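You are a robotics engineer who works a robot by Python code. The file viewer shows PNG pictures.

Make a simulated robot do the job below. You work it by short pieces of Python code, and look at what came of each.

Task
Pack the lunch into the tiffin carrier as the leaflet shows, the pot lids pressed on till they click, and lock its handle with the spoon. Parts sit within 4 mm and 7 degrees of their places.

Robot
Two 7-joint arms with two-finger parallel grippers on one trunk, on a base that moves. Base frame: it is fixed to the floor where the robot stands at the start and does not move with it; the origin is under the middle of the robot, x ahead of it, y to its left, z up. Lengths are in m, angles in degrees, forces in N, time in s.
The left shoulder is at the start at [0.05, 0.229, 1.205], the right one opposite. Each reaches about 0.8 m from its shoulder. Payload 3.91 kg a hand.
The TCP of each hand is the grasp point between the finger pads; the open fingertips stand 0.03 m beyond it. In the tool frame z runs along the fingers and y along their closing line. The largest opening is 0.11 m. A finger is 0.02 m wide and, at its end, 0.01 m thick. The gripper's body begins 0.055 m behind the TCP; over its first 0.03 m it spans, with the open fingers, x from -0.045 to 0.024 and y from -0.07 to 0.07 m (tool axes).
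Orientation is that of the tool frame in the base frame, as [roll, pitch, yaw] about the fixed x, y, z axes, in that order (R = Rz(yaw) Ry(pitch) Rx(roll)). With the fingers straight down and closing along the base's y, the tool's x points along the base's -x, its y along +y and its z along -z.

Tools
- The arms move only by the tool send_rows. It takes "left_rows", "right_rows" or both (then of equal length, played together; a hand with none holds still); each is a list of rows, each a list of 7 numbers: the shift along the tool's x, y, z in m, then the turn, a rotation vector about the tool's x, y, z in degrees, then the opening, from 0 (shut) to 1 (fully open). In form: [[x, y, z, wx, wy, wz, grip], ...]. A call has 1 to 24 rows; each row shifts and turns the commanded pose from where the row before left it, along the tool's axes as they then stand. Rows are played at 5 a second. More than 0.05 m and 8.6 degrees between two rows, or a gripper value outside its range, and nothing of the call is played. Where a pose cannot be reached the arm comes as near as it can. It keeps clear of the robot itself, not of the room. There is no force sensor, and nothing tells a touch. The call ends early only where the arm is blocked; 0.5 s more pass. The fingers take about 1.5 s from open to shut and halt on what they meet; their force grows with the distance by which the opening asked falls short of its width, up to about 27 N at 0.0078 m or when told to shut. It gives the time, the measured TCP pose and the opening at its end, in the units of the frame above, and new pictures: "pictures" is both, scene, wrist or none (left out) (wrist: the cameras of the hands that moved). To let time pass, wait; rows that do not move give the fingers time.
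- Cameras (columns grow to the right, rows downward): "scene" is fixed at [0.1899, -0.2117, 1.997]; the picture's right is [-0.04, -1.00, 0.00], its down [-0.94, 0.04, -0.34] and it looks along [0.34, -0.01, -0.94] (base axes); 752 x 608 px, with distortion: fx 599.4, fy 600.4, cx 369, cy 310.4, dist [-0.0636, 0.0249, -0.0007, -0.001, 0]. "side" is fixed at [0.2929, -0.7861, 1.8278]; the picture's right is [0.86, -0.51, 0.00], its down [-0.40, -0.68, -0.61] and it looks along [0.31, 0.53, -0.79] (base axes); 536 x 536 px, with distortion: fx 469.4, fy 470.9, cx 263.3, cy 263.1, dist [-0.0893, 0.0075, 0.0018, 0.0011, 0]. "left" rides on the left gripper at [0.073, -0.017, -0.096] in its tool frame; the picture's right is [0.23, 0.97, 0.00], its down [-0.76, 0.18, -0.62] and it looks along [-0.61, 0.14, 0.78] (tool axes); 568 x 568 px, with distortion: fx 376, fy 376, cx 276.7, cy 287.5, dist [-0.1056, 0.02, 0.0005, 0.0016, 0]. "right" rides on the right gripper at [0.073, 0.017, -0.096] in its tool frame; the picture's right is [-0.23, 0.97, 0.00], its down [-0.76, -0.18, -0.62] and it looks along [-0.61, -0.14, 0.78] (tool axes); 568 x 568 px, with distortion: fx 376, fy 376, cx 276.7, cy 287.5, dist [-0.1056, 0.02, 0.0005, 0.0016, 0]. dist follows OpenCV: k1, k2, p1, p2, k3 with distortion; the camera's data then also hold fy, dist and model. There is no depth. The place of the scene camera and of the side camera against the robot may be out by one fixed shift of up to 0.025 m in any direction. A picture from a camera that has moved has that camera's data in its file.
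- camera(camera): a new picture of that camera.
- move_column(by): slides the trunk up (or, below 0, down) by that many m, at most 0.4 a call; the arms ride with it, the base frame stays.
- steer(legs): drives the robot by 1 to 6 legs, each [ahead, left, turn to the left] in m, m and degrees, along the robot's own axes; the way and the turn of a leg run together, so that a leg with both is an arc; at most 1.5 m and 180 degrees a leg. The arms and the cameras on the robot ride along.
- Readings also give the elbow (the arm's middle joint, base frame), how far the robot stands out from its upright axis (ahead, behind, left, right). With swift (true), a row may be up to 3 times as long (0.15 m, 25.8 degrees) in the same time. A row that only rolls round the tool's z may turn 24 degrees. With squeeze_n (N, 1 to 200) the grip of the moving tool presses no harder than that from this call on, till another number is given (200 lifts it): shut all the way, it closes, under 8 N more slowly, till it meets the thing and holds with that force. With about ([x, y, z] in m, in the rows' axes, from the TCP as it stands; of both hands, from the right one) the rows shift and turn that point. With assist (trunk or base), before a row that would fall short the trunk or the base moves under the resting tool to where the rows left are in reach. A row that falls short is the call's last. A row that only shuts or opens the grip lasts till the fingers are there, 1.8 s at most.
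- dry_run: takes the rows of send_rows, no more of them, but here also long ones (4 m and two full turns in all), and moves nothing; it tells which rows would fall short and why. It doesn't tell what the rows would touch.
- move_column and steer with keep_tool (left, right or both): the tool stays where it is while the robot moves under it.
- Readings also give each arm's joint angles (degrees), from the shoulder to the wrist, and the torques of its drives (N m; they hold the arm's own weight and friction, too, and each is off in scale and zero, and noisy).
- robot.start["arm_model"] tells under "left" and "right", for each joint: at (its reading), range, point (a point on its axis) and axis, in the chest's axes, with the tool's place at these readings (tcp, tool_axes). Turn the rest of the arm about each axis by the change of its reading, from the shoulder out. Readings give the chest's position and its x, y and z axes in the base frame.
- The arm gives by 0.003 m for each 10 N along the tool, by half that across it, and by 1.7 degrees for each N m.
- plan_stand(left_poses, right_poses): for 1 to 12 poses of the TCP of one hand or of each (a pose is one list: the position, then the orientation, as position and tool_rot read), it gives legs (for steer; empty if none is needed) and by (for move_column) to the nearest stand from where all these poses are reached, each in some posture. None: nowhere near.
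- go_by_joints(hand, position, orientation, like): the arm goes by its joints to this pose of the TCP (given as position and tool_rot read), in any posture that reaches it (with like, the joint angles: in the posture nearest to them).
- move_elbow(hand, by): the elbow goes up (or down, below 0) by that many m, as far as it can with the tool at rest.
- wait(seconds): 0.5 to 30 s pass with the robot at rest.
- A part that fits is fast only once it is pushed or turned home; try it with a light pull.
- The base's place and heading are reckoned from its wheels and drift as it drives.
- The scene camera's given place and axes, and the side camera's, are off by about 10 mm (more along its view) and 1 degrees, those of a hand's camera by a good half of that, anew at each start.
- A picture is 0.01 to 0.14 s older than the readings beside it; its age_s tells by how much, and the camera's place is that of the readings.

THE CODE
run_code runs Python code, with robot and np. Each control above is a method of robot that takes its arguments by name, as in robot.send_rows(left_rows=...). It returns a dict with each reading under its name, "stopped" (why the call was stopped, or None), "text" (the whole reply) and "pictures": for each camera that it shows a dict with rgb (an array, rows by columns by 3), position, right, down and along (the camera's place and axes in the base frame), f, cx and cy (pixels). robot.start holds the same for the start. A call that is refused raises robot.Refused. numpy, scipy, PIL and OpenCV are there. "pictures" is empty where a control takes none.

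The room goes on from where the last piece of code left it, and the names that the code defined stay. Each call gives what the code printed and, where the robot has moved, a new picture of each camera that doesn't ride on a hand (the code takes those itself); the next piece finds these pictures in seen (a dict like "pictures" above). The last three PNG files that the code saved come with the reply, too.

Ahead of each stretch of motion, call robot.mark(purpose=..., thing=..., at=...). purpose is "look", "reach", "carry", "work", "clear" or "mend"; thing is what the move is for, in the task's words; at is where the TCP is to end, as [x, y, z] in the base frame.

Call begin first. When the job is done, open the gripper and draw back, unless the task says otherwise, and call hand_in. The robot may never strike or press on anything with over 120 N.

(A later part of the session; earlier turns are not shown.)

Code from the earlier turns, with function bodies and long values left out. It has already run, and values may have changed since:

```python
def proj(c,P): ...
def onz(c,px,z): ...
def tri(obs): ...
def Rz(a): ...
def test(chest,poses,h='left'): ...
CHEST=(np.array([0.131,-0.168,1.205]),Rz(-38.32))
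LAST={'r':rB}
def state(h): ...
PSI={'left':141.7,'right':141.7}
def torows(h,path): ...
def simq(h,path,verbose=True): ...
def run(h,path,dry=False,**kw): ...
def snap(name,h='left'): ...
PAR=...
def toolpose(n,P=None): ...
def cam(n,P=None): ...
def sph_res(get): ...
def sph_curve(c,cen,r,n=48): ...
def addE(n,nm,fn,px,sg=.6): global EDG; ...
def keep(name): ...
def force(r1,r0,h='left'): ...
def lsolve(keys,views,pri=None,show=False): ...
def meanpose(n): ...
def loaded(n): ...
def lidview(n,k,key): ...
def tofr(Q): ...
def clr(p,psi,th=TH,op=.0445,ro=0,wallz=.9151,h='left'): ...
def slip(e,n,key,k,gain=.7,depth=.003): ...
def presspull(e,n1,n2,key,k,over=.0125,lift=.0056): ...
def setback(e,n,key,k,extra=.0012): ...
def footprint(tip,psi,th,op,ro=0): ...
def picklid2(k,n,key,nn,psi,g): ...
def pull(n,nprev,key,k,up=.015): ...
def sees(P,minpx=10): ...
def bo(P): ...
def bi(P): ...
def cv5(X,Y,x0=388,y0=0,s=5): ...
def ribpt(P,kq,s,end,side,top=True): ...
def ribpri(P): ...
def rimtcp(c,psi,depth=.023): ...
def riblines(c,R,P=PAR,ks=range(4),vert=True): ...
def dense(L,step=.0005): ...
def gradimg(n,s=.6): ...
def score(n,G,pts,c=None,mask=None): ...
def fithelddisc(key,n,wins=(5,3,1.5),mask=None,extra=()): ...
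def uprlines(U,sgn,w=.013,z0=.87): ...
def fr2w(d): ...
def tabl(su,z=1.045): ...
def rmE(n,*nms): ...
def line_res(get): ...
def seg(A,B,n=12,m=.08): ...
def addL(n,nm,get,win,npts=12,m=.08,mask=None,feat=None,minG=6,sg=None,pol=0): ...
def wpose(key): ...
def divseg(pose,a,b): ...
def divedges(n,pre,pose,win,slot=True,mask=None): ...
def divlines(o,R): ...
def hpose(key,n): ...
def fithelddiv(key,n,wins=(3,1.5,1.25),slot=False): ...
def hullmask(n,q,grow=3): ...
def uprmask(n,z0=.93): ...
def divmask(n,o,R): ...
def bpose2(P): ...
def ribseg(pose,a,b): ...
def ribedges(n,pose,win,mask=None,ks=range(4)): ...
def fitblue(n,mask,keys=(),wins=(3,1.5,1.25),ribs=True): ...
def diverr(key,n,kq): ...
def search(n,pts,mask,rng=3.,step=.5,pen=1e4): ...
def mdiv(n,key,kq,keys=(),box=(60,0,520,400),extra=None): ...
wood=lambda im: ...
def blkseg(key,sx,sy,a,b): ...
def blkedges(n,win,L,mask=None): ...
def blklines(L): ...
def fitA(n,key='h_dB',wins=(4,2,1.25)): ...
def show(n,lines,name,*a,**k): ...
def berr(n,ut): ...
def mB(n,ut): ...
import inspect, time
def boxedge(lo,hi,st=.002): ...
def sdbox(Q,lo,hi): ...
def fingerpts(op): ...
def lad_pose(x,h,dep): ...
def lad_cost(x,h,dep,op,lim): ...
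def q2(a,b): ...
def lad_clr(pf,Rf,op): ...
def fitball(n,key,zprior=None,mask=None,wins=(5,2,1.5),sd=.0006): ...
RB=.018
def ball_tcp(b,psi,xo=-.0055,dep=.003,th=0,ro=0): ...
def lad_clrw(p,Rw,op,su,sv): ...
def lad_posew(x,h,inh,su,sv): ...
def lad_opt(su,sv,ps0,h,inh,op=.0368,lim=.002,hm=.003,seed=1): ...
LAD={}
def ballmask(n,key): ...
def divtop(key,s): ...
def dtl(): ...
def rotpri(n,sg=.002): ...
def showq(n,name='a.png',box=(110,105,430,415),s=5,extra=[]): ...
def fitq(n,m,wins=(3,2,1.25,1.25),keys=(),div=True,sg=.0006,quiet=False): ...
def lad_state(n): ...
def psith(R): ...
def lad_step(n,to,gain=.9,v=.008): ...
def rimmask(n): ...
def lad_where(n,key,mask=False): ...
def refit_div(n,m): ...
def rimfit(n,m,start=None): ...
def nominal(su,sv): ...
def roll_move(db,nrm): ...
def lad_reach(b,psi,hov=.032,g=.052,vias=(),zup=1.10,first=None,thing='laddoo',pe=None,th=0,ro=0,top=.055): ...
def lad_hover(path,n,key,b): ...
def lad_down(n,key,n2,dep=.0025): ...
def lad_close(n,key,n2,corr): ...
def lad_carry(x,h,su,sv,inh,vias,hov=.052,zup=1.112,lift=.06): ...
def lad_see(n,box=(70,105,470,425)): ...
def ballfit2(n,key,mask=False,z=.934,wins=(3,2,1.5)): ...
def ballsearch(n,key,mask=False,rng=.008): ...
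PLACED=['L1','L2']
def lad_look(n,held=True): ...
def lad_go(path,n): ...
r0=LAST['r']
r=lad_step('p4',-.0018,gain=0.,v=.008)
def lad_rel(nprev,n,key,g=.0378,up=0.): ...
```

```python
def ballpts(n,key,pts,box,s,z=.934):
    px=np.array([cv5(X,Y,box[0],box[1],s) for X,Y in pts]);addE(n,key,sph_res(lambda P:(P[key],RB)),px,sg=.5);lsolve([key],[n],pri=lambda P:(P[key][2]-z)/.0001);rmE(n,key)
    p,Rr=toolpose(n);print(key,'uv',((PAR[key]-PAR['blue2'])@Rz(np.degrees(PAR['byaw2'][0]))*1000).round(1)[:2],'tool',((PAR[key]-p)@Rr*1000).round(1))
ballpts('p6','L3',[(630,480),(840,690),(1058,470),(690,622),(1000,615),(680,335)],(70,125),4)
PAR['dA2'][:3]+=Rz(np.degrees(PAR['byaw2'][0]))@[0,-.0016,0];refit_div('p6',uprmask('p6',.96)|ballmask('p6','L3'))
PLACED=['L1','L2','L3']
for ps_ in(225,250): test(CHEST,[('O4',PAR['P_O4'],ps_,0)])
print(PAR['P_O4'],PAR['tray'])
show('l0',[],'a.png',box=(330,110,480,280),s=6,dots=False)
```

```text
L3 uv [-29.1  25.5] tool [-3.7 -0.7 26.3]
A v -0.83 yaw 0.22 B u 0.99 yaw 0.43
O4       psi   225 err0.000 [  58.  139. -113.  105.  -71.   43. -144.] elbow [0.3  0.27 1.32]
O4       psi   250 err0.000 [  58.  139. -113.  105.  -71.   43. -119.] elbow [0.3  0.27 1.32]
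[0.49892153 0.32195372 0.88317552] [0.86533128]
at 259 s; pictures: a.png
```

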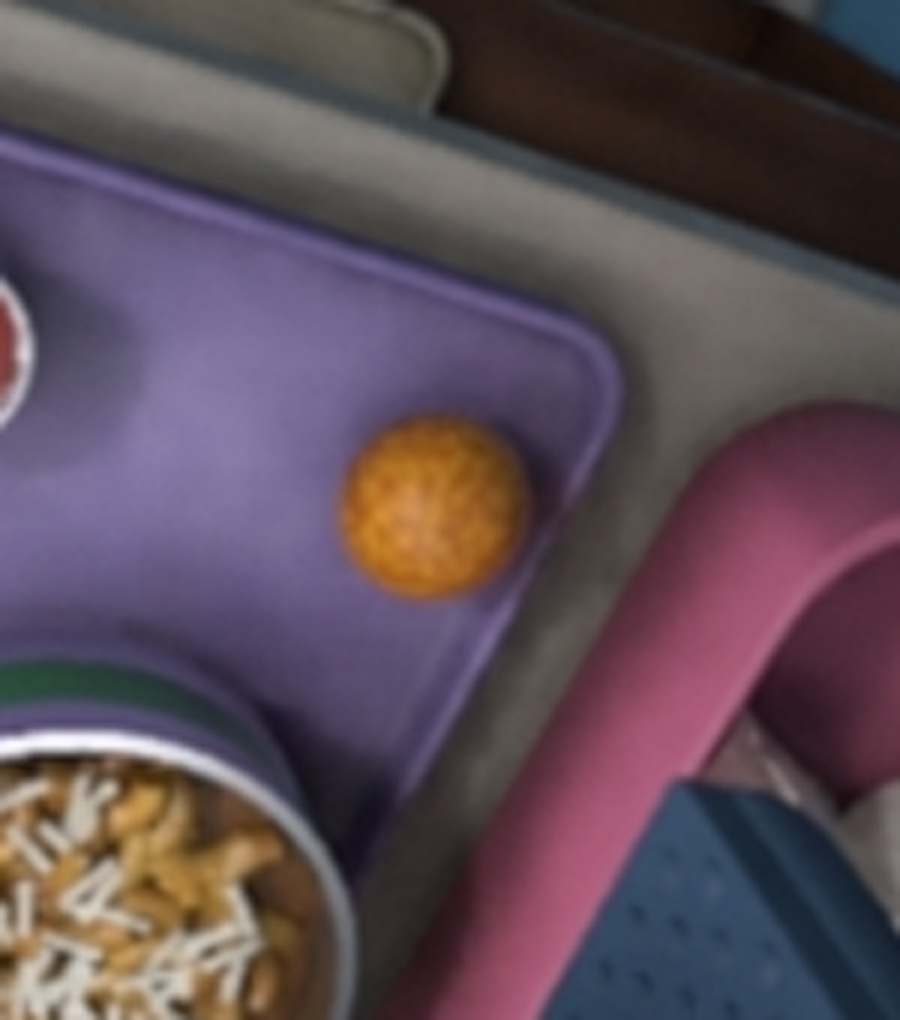

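```python
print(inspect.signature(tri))
c=cam('l0');cs=cam('sc_n0')
A=[cv5(X,Y,330,110,6) for X,Y in((795,610),(690,765))]
for z in(.90,.92,.94,.96):
    q=onz(c,np.array(A),z);print(z,q.round(3).tolist(),proj(cs,q).round(1).tolist())
print(onz(c,np.array([cv5(X,Y,330,110,6) for X,Y in((680,500),(480,850))]),.86).round(3))
print(onz(c,np.array([cv5(X,Y,330,110,6) for X,Y in((560,520),(400,800),(520,305),(200,195))]),.875).round(3))
show('sc_p0',[],'a.png',box=(0,150,180,400),s=5,dots=False)
show('sc_n0',[],'b.png',box=(0,150,180,400),s=5,dots=False)
```

```text
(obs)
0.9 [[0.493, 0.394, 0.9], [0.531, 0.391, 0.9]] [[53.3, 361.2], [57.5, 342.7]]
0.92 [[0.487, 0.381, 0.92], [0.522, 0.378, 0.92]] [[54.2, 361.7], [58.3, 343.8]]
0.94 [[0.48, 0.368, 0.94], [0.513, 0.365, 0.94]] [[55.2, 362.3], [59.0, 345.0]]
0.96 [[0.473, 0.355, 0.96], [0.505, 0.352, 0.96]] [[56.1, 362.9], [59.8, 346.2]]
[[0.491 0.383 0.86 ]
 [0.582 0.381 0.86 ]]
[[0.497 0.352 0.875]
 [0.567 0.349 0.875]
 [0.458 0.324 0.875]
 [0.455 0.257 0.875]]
at 259 s; pictures: a.png, b.png
```

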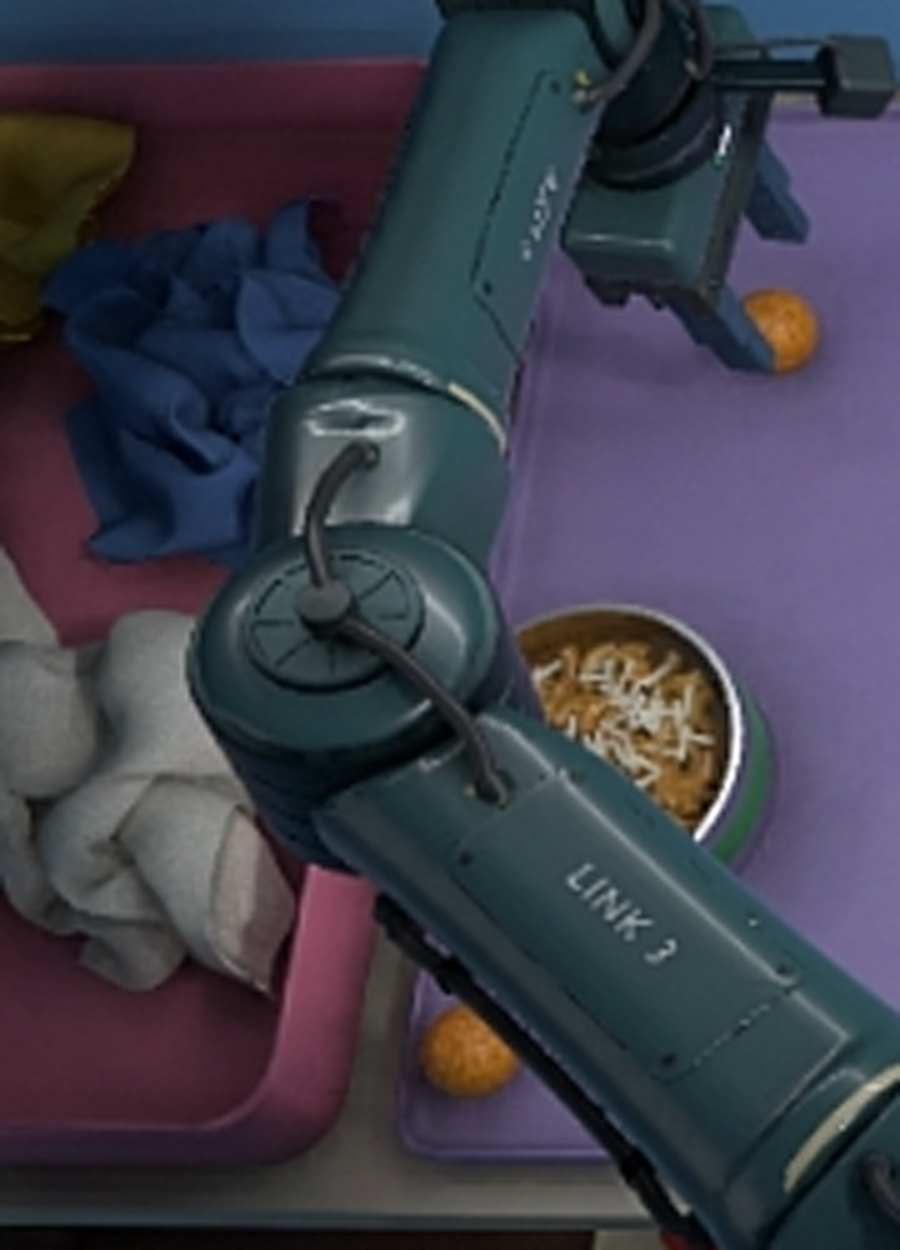

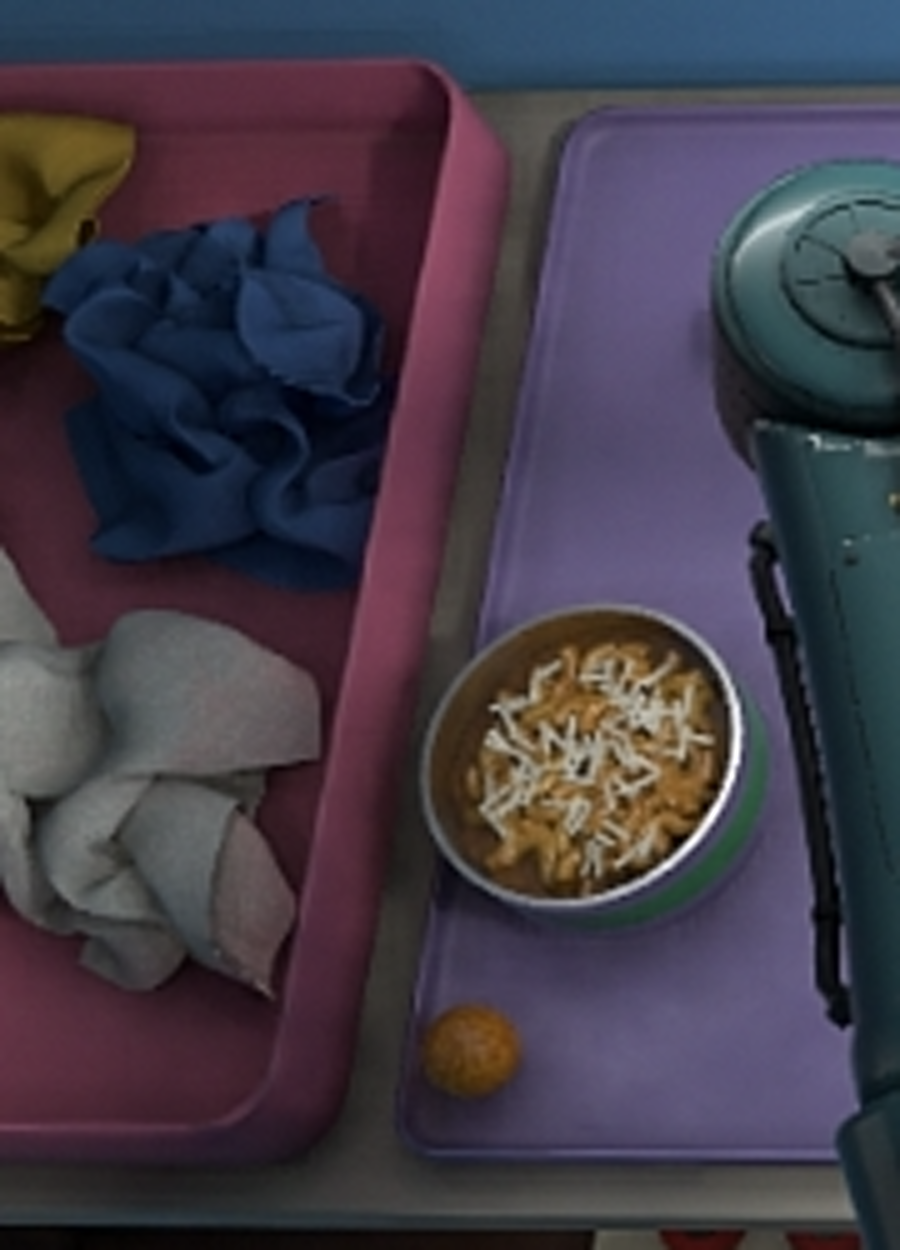

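```python
path=lad_reach(PAR['P_O4'],240,vias=[(.60,-.28,1.11,220),(.60,.10,1.04,232)],first=(LAD['ax']*.008),top=.045)
```

```text
clear [12.7  6.1 45.6  2.5]
rows 25 err 0.0 minmargin [68.  0. 40. 14. 69. 15. 40.] end [  66.  146. -107.  108.  -78.   55. -126.]
at 259 s; pictures: none, as the robot has not moved
```

```python
path=lad_reach(PAR['P_O4'],240,vias=[(.59,-.28,1.105,220),(.59,.10,1.03,232)],first=(LAD['ax']*.006),top=.035,zup=1.095)
p2=np.vstack([path[:-1],path[-1:]-[0,0,.012,0,0,0,0]]);p2[-2,2]-=.003
p3=np.vstack([path[[3,6,10,14,18,21]],path[-1:],path[-1:]-[0,0,.036,0,0,0,0]])
print(robot.dry_run(left_rows=torows('left',p3))['text'])
```

```text
clear [12.5  5.9 47.6  2.4]
rows 24 err 0.0 minmargin [69.  0. 40. 11. 70. 17. 44.] end [  66.  146. -107.  108.  -78.   55. -126.]
every row is in reach
every row is in reach
at 259 s; pictures: scene, side
```

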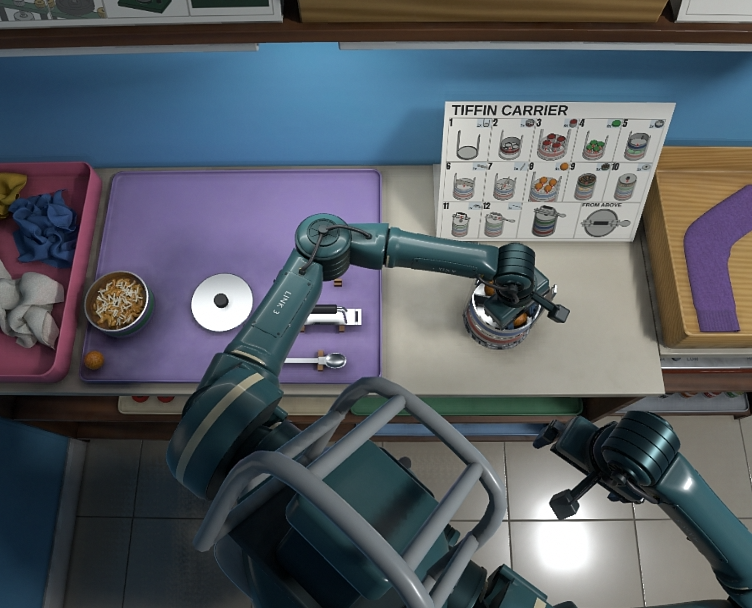

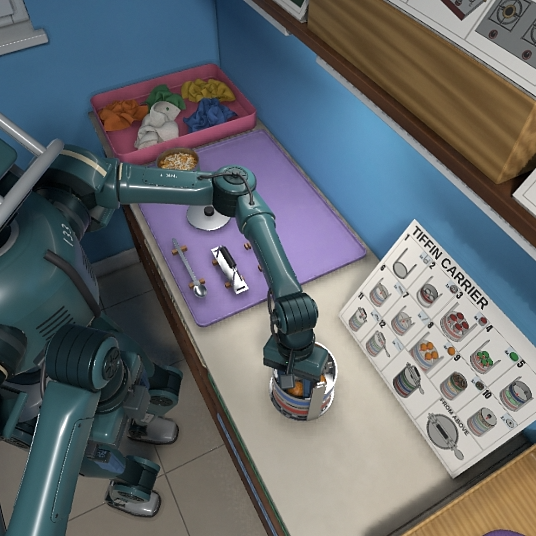

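```python
lad_hover(path,'q0','b4',PAR['P_O4'])
```

```text
t=266.1 read-cmd [-1.47 -2.02  3.32  0.22 -0.01  0.  ] open 0.0518 q [48.6, 142.8, -107.2, 109.0, -63.5, 42.1, -132.7] chestz 1.2015 ["left joints allow a turn about the tool's z of: [40.0, -360.0]"]
q0 cam-cmd [-1.32 -0.37  3.22  0.1   0.07 -0.07]
(array([0.4983, 0.3243, 0.8819]), array([-9.27,  1.21, 62.94]), 72)
(array([0.4983, 0.3241, 0.8823]), array([-9.11,  1.17, 62.61]), 72) [ 0.93183359  0.79744058 -2.18153399]
at 266 s; pictures: scene, side, a.png
```

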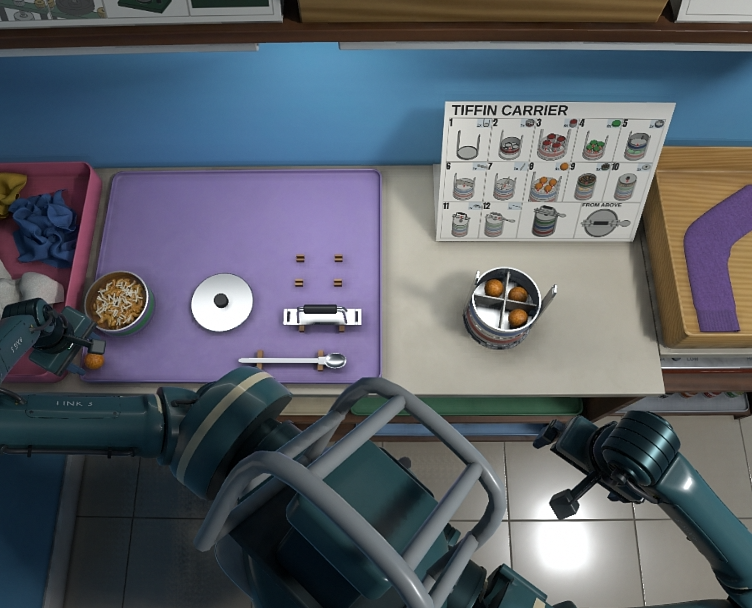

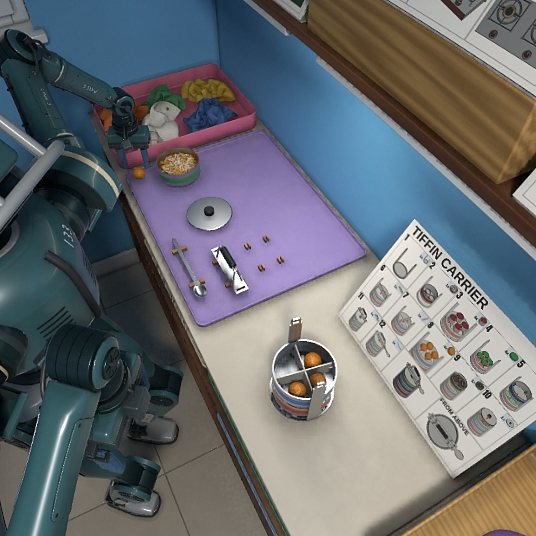

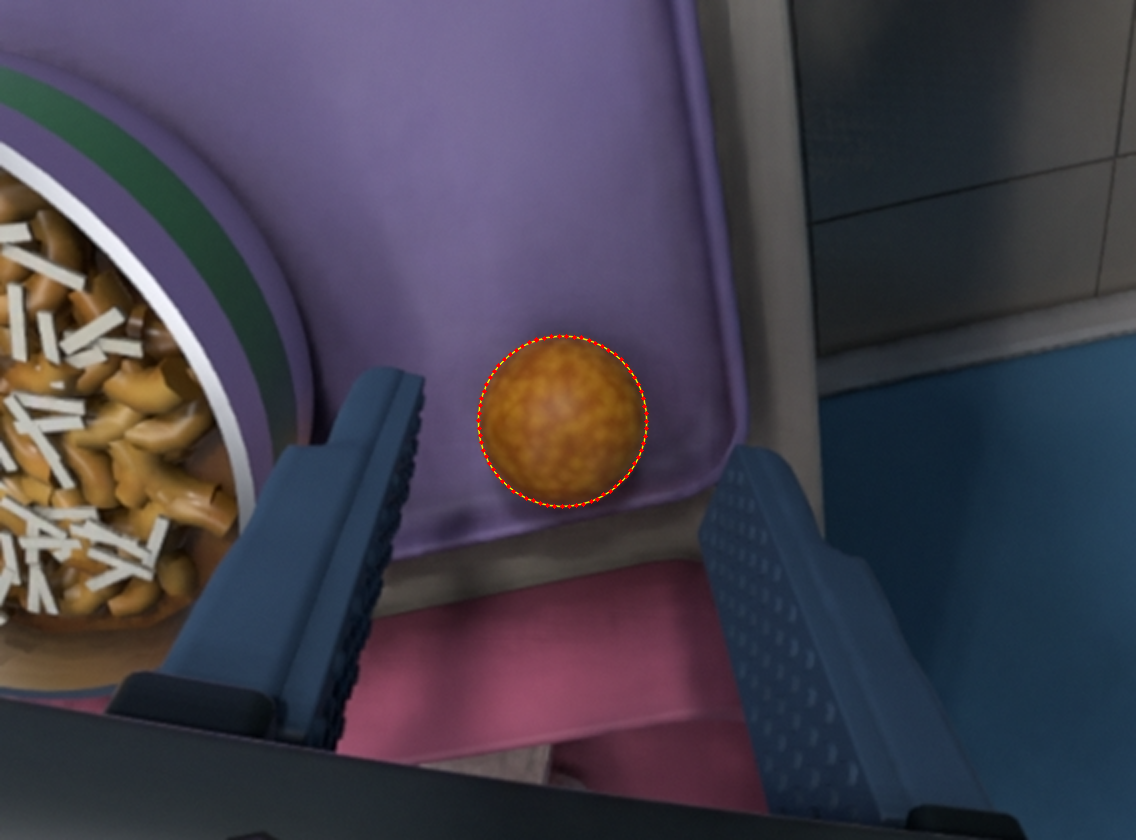

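```python
keep('q0');print(LAST['r']['left_elbow'] if 'left_elbow' in LAST['r'] else [k for k in LAST['r']])
lad_down('q0','b4','q1',dep=.0022)
```

```text
[0.2966, 0.2489, 1.3537]
[  0.28427941   2.91115723 -34.80730342]
t=267.1 read-cmd [-1.26 -1.84  3.53  0.17 -0.1   0.  ] open 0.0448 q [50.5, 138.1, -112.3, 106.8, -65.4, 37.4, -131.6] chestz 1.2015 ["left joints allow a turn about the tool's z of: [40.0, -360.0]"]
q1 cam-cmd [-1.34 -2.81  2.37  0.06  0.09  0.01]
(array([0.4984, 0.3244, 0.8814]), array([-7.43,  0.44, 28.42]), 72) [ 0.86537316  1.54916261 -1.96825342]
at 267 s; pictures: scene, side, a.png
```

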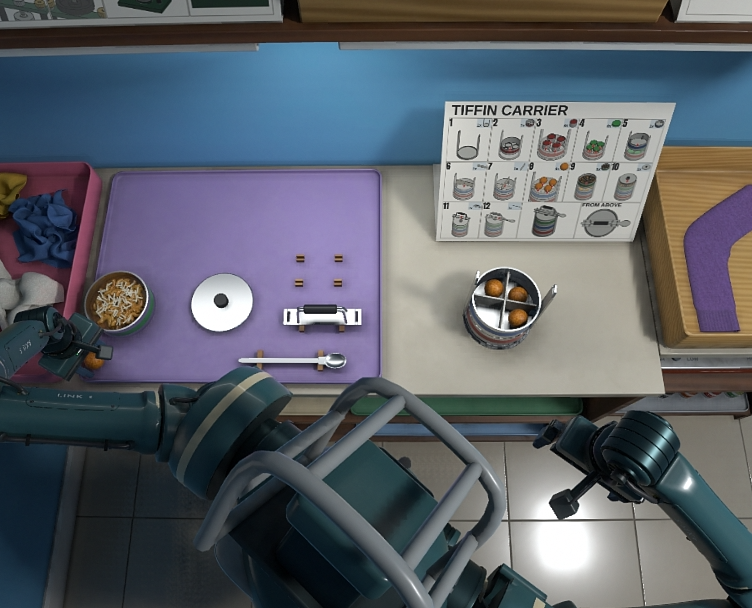

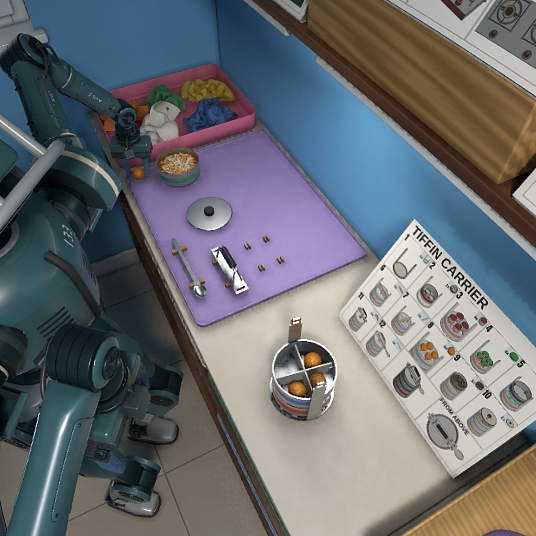

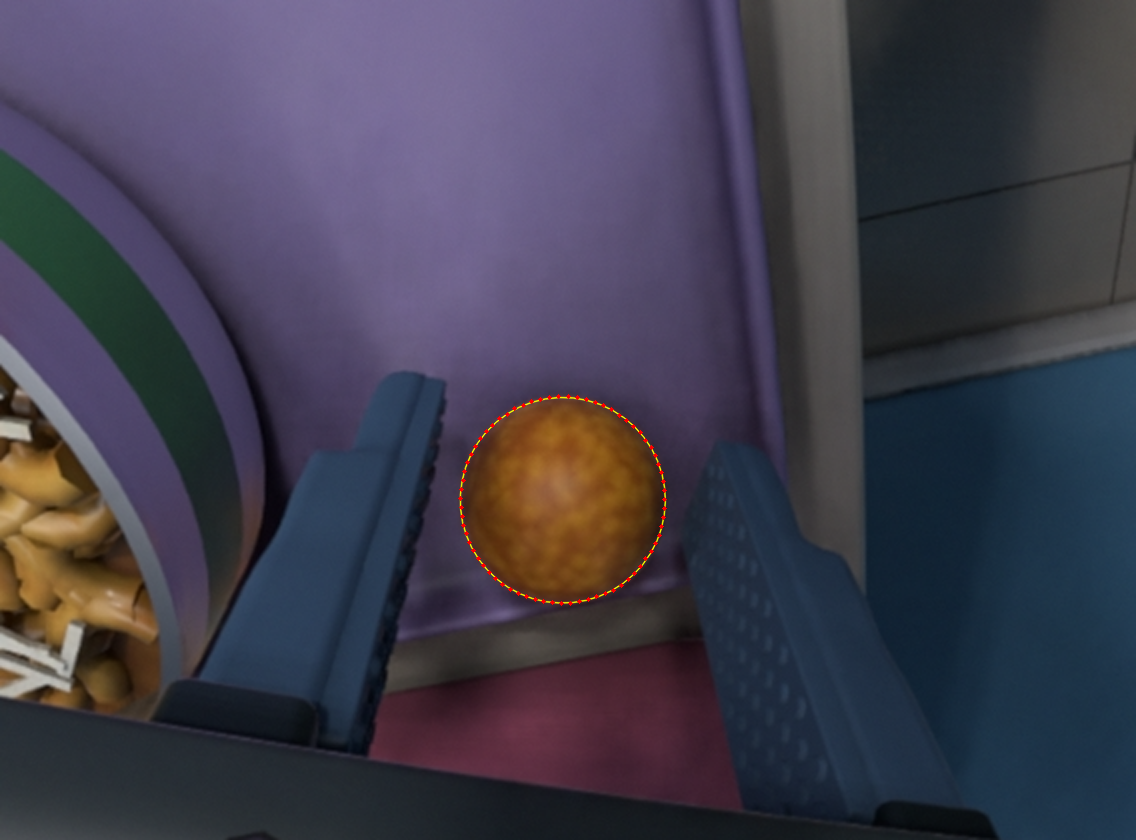

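```python
lad_close('q1','b4','q2',[-.0004,0,.001])
INH=np.array([-.0068,0,.027])
PAR['dX']=(PAR['blue2']+Rz(np.degrees(PAR['byaw2'][0]))@[.0006,-.0006,0])[:2]
x=lad_opt(1,1,122,0.,INH,op=.037,lim=.0018,hm=.002)
path=lad_carry(x,0.,1,1,INH,[(.59,.10,1.04,215,0,0),(.58,-.26,1.11,150,-5,-4)])
```

```text
t=268.3 read-cmd [-2.66 -2.08  2.03  0.17 -0.1   0.  ] open 0.0348 q [50.7, 137.8, -112.8, 106.5, -65.4, 37.2, -131.8] chestz 1.2015 ["left joints allow a turn about the tool's z of: [40.0, -360.0]"]
q2 cam-cmd [-2.33 -1.36  2.1   0.02  0.15 -0.08]
(array([0.498 , 0.3242, 0.8824]), array([-6.73, -0.2 , 25.86]), 49) [ 1.66310166  1.14581849 -1.37788584]
0.0 [117.6 -12.3  -7.7   1.7  -0.5] open [-0.4 -0.4  3.8 -0.4  1.6] held [0.6 0.2 5.2 0.2 1.6]
clear [15.1        31.1        94.7        22.2        23.10295134]
rows 23 err 0.1993 minmargin [ 0.  0. 37. 12. 95. 19. 32.] end [ -66.  147.   66.   86.  -69.   82. -140.]
left hand would fall short: row 17, 18, 19, 20, 21, 22 (row 17: joint 1, 2 at its end (1 is at the shoulder); short by 0.013 m and 2.0 degrees; another posture of the arm reaches the last pose; with assist the robot looks for a place from which the rows are in reach)
at 268 s; pictures: scene, side, a.png
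```

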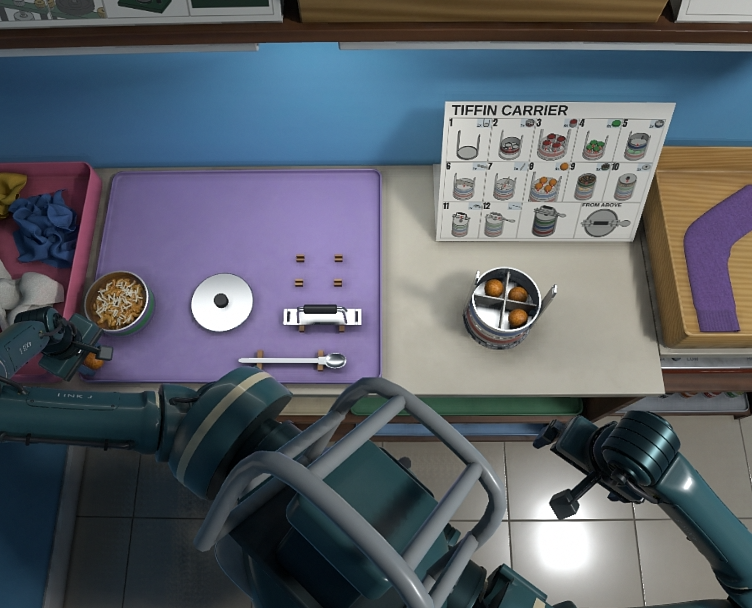

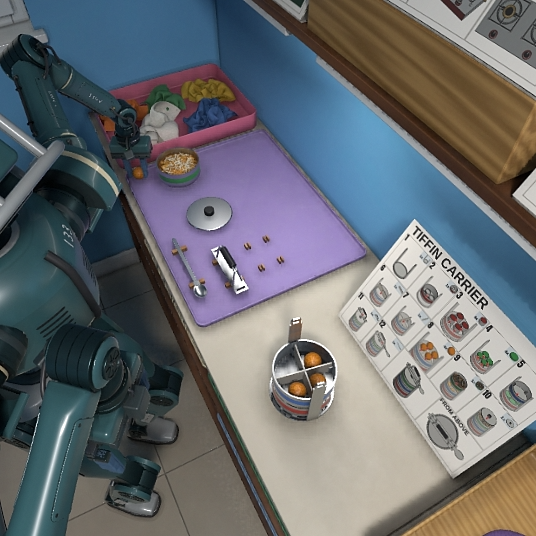

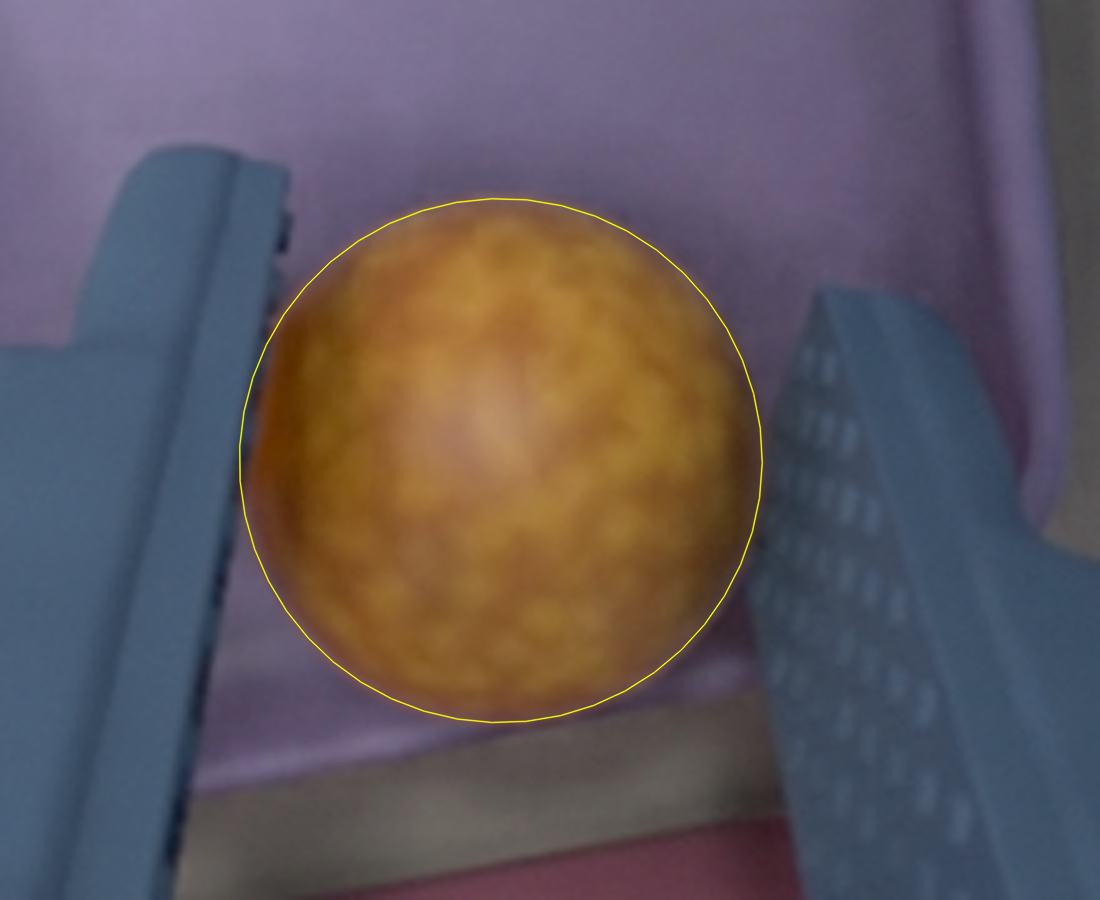

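```python
INH=np.array([-.0068,0,.0265])
for vias in([(.66,.16,1.03,222,0,0),(.62,-.26,1.11,150,-5,-4)],[(.70,.14,1.02,215,0,0),(.62,-.26,1.11,150,-5,-4)],[(.60,.10,.99,215,0,0),(.60,-.2,1.05,165,-5,-4),(.58,-.32,1.112,140,-8,-5)],[(.60,.10,1.10,215,0,0),(.60,-.26,1.115,150,-5,-4)]):
    path=lad_carry(x,0.,1,1,INH,vias)
    q=simq('left',path,False);print(q[::3,:4].round(0).tolist())
```

```text
clear [15.         31.         94.2        21.7        21.92344278]
rows 24 err 0.1993 minmargin [ 0.  0. 37. 25. 94. 19. 32.] end [ -66.  147.   66.   86.  -69.   82. -140.]
left hand would fall short: row 18, 19, 20, 21, 22, 23, 24 (row 18: joint 1, 2 at its end (1 is at the shoulder); short by 0.021 m and 3.0 degrees; another posture of the arm reaches the last pose; with assist the robot looks for a place from which the rows are in reach)
[[49.0, 140.0, -110.0, 107.0], [38.0, 140.0, -88.0, 113.0], [31.0, 130.0, -62.0, 113.0], [20.0, 119.0, -32.0, 119.0], [-22.0, 120.0, 20.0, 116.0], [-45.0, 142.0, 45.0, 102.0], [-66.0, 147.0, 75.0, 86.0], [-66.0, 147.0, 71.0, 85.0]]
clear [15.         31.         94.2        21.7        21.65526282]
rows 24 err 0.1993 minmargin [ 0.  0. 37. 29. 87. 19. 32.] end [ -66.  147.   66.   86.  -69.   82. -140.]
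left hand would fall short: row 18, 19, 20, 21, 22, 23, 24 (row 18: joint 1, 2 at its end (1 is at the shoulder); short by 0.016 m and 2.0 degrees; another posture of the arm reaches the last pose; with assist the robot looks for a place from which the rows are in reach)
[[49.0, 140.0, -110.0, 107.0], [39.0, 138.0, -88.0, 111.0], [31.0, 125.0, -62.0, 107.0], [21.0, 112.0, -31.0, 112.0], [-25.0, 117.0, 23.0, 114.0], [-44.0, 140.0, 44.0, 103.0], [-66.0, 147.0, 75.0, 87.0], [-66.0, 147.0, 71.0, 84.0]]
clear [15.         31.         94.2        21.7        23.09120892]
rows 23 err 0.1993 minmargin [ 0.  0. 37. 14. 85. 19. 32.] end [ -66.  147.   66.   86.  -69.   82. -140.]
every row is in reach
[[49.0, 140.0, -110.0, 107.0], [36.0, 141.0, -90.0, 121.0], [26.0, 132.0, -63.0, 128.0], [11.0, 113.0, -24.0, 129.0], [-38.0, 127.0, 31.0, 119.0], [-54.0, 146.0, 57.0, 100.0], [-66.0, 147.0, 76.0, 84.0], [-66.0, 147.0, 68.0, 86.0]]
clear [15.         31.         94.2        21.7        23.69367964]
rows 24 err 0.1993 minmargin [ 0.  0. 37. 17. 95. 19. 32.] end [ -66.  147.   66.   86.  -69.   82. -140.]
left hand would fall short: row 4, 5, 6, 7, 8, 21, 22, 23, 24 (row 4: joint 2 at its end (1 is at the shoulder); short by 0.018 m and 2.0 degrees; another posture of the arm reaches the last pose; with assist the robot looks for a place from which the rows are in reach)
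[[49.0, 140.0, -110.0, 107.0], [32.0, 147.0, -89.0, 119.0], [33.0, 146.0, -63.0, 125.0], [19.0, 138.0, -31.0, 127.0], [-11.0, 131.0, 10.0, 122.0], [-41.0, 143.0, 44.0, 106.0], [-66.0, 147.0, 76.0, 87.0], [-66.0, 147.0, 71.0, 85.0]]
at 268 s; pictures: scene, side
```

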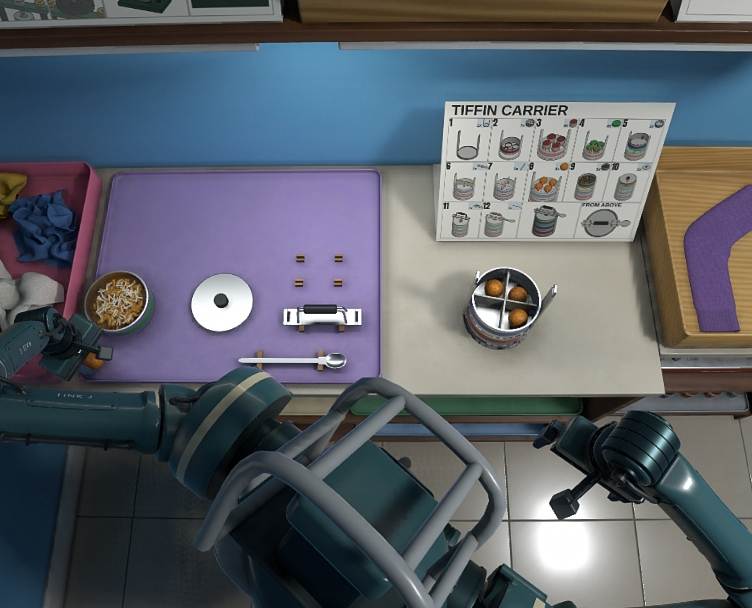

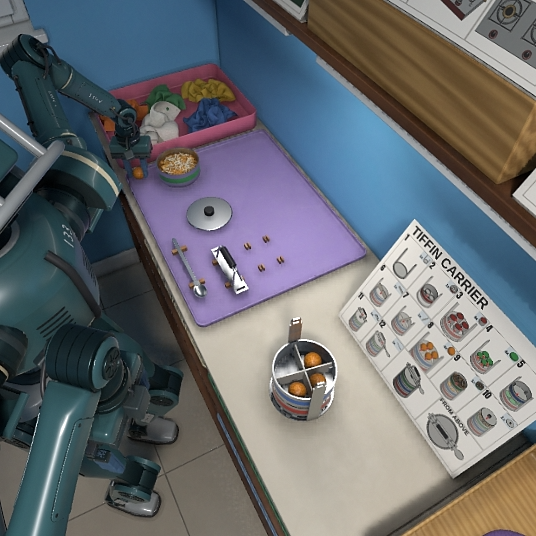

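```python
import io,contextlib
for a,z1,z2,lf in((.60,.98,1.04,.05),(.60,1.0,1.06,.06),(.58,.985,1.05,.06),(.62,.985,1.05,.06),(.60,.97,1.02,.05),(.60,1.01,1.07,.06)):
    with contextlib.redirect_stdout(io.StringIO()) as f:
        path=lad_carry(x,0.,1,1,INH,[(a,.10,z1,215,0,0),(.60,-.2,z2,165,-5,-4),(.58,-.32,1.112,140,-8,-5)],lift=lf)
    print(a,z1,z2,len(path),f.getvalue().strip().split('\n')[-1][:90])
```

```text
0.6 0.98 1.04 23 every row is in reach
0.6 1.0 1.06 23 every row is in reach
0.58 0.985 1.05 23 every row is in reach
0.62 0.985 1.05 23 every row is in reach
0.6 0.97 1.02 23 every row is in reach
0.6 1.01 1.07 23 every row is in reach
at 268 s; pictures: scene, side
```

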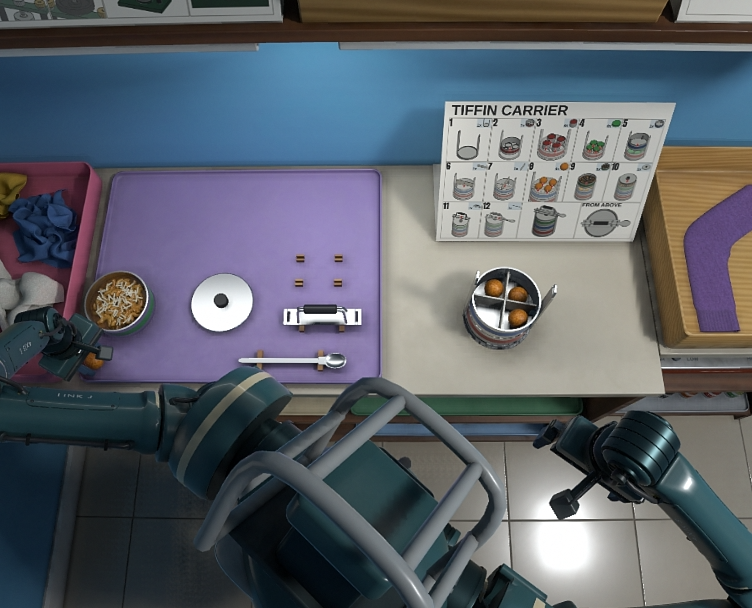

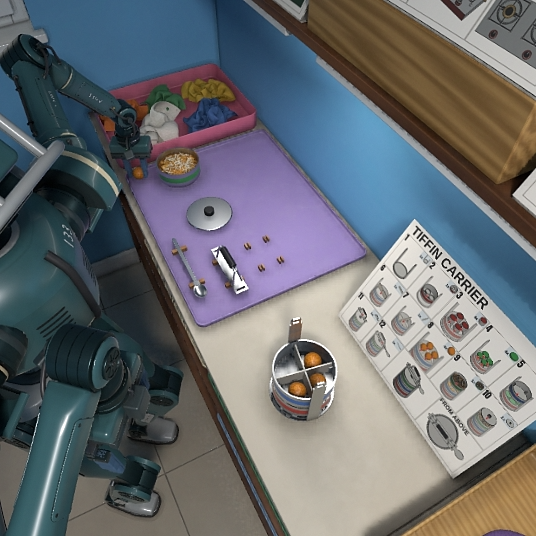

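```python
path=lad_carry(x,0.,1,1,INH,[(.60,.10,.988,215,0,0),(.60,-.2,1.05,165,-5,-4),(.58,-.32,1.112,140,-8,-5)],lift=.065)
lad_go(path,'q3')
```

```text
clear [15.         31.         94.2        21.7        23.02637902]
rows 23 err 0.1993 minmargin [ 0.  0. 37. 14. 85. 19. 32.] end [ -66.  147.   66.   86.  -69.   82. -140.]
every row is in reach
t=273.8 read-cmd [ 0.14 -1.32  2.2   0.3   0.09  0.22] open 0.0348 q [95.7, 4.9, -100.4, 64.4, -79.8, 98.3, -146.3] chestz 1.2017 ["left joints allow a turn about the tool's z of: [20.0, -330.0]"]
q3 cam-cmd [ 2.51 -0.58  2.01  0.37  0.26  0.21]
(array([ 0.5497, -0.4558,  0.9883]), array([-6.6 ,  0.02, 25.65]), 48)
view q3 [-0.79 -1.37  0.37] [-0.    0.01 -0.  ] {'b2o': (64, 0.1), 'b2i': (80, 0.13)}
A v -0.96 yaw 0.18 B u 0.83 yaw 0.03
above final 53.8 lateral err (u,v) [-1.61 -0.42] clear [35.6 28.9 43.5 23.7 18.7] off [-0.09  2.   -1.77] rot [0.22 0.12 0.14]
L1 uv [ 24.1 -29.2] tool [-48.2  36.7  77.8] 10
L2 uv [-24.3 -20.2] tool [-78.1  -0.6  66. ] 42
L3 uv [-26.7  21.7] tool [-52.9 -34.3  67.1] 10
at 274 s; pictures: scene, side, a.png
```

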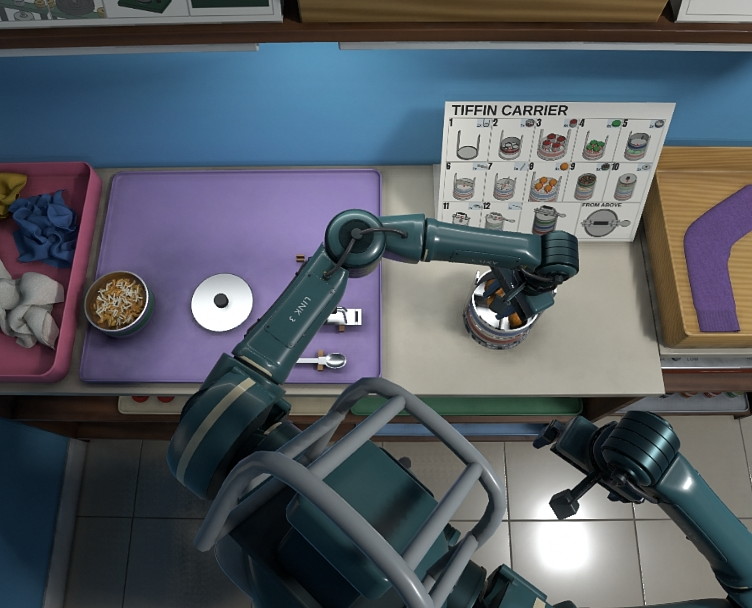

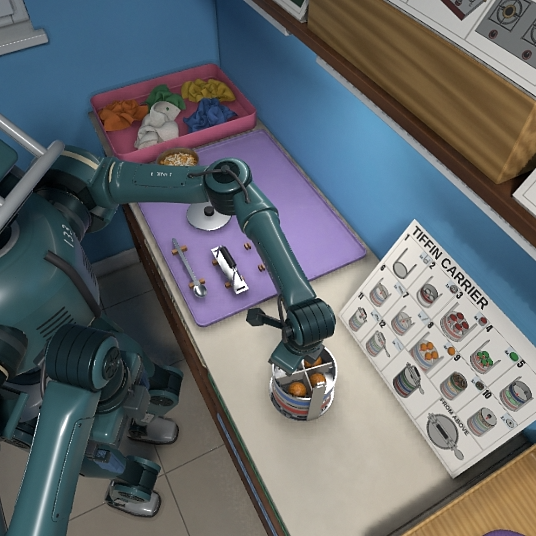

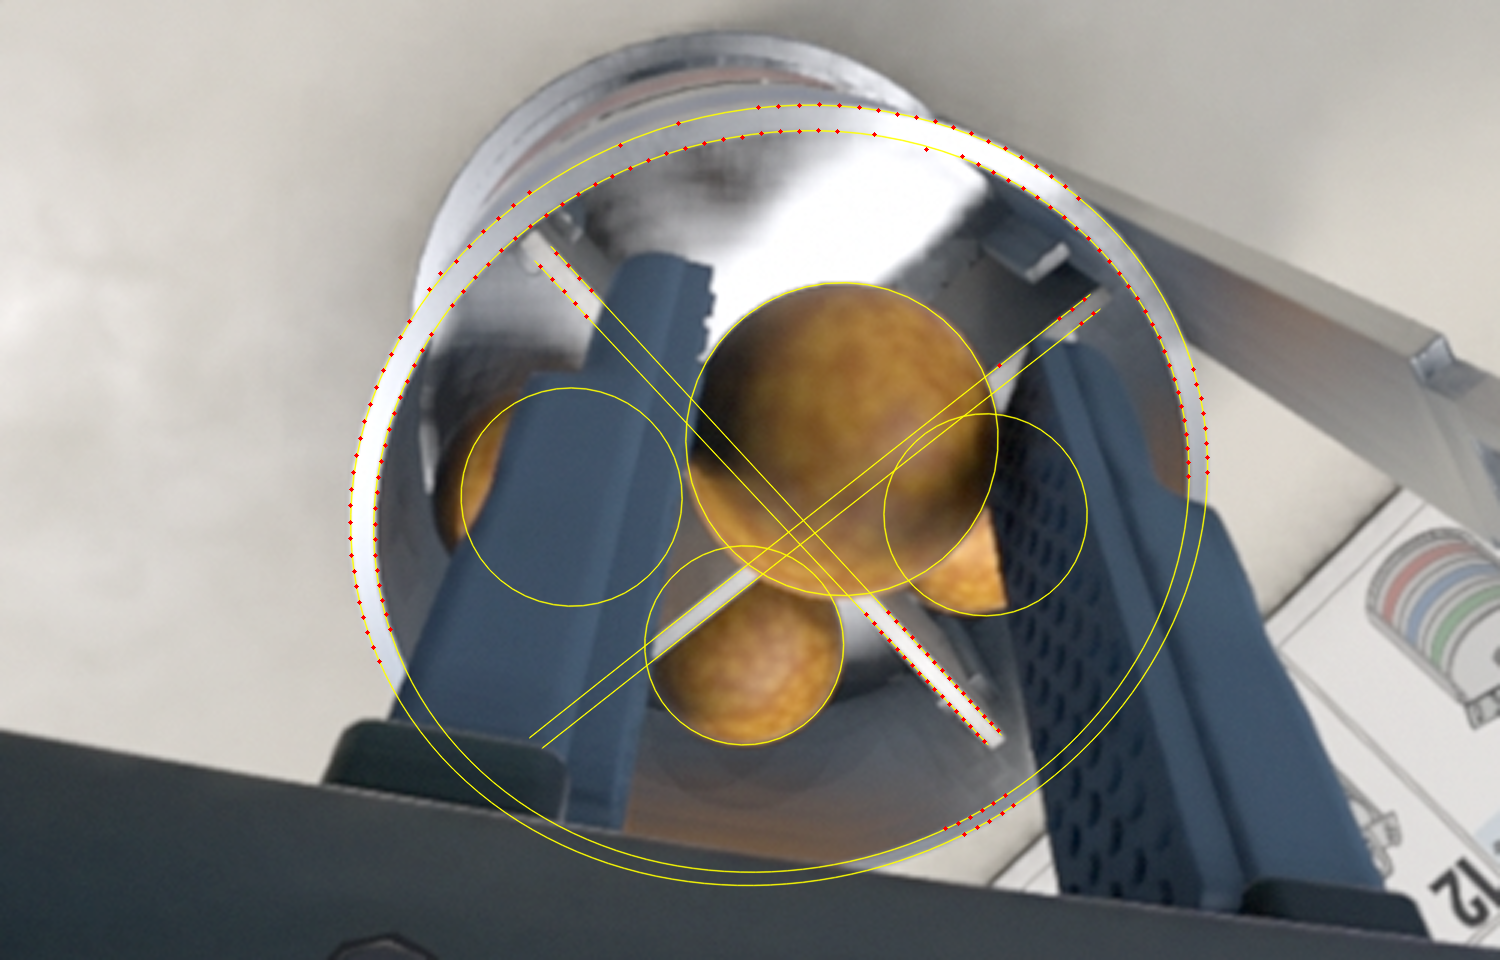

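```python
def uvw(u,v): return PAR['blue2']*[1,1,0]+Rz(np.degrees(PAR['byaw2'][0]))@[u,v,.934]
PAR['L1']=uvw(.0222,-.0264);PAR['L3']=uvw(-.0291,.0255);LAD['inh']=np.array([-.0068,0,.0261])
r0=LAST['r'];r=lad_step('q3',.026,gain=.9,v=.012);print(force(r,r0))
m=lad_see('q4')
```

```text
above final 54.2 lateral err (u,v) [-1.66 -0.43] clear [35.6 28.9 43.5 23.7 18.7] off [-0.09  2.   -1.77] rot [0.22 0.12 0.14]
t=274.8 read-cmd [ 0.38 -3.03  0.35  0.3   0.3   0.27] open 0.0348 q [93.2, 5.5, -101.6, 65.7, -81.5, 95.7, -145.6] chestz 1.2017 ["left joints allow a turn about the tool's z of: [20.0, -320.0]"]
[ 0.6 -0.2 -0.2]
q4 cam-cmd [ 0.5  -2.41  1.4   0.28  0.28  0.16]
(array([ 0.5496, -0.4521,  0.9587]), array([-6.99,  0.08, 26.16]), 36)
view q4 [-0.97 -1.33  1.05] [ 0. -0. -0.] {'b2o': (64, 0.11), 'b2i': (72, 0.12)}
A v -0.85 yaw 0.12 B u 0.82 yaw 0.02
above final 25.9 lateral err (u,v) [-1.48  0.48] clear [ 7.9  1.5 16.4  1.6  9.2] off [ 0.68  3.14 -1.64] rot [0.19 0.19 0.14]
at 275 s; pictures: scene, side, a.png
```

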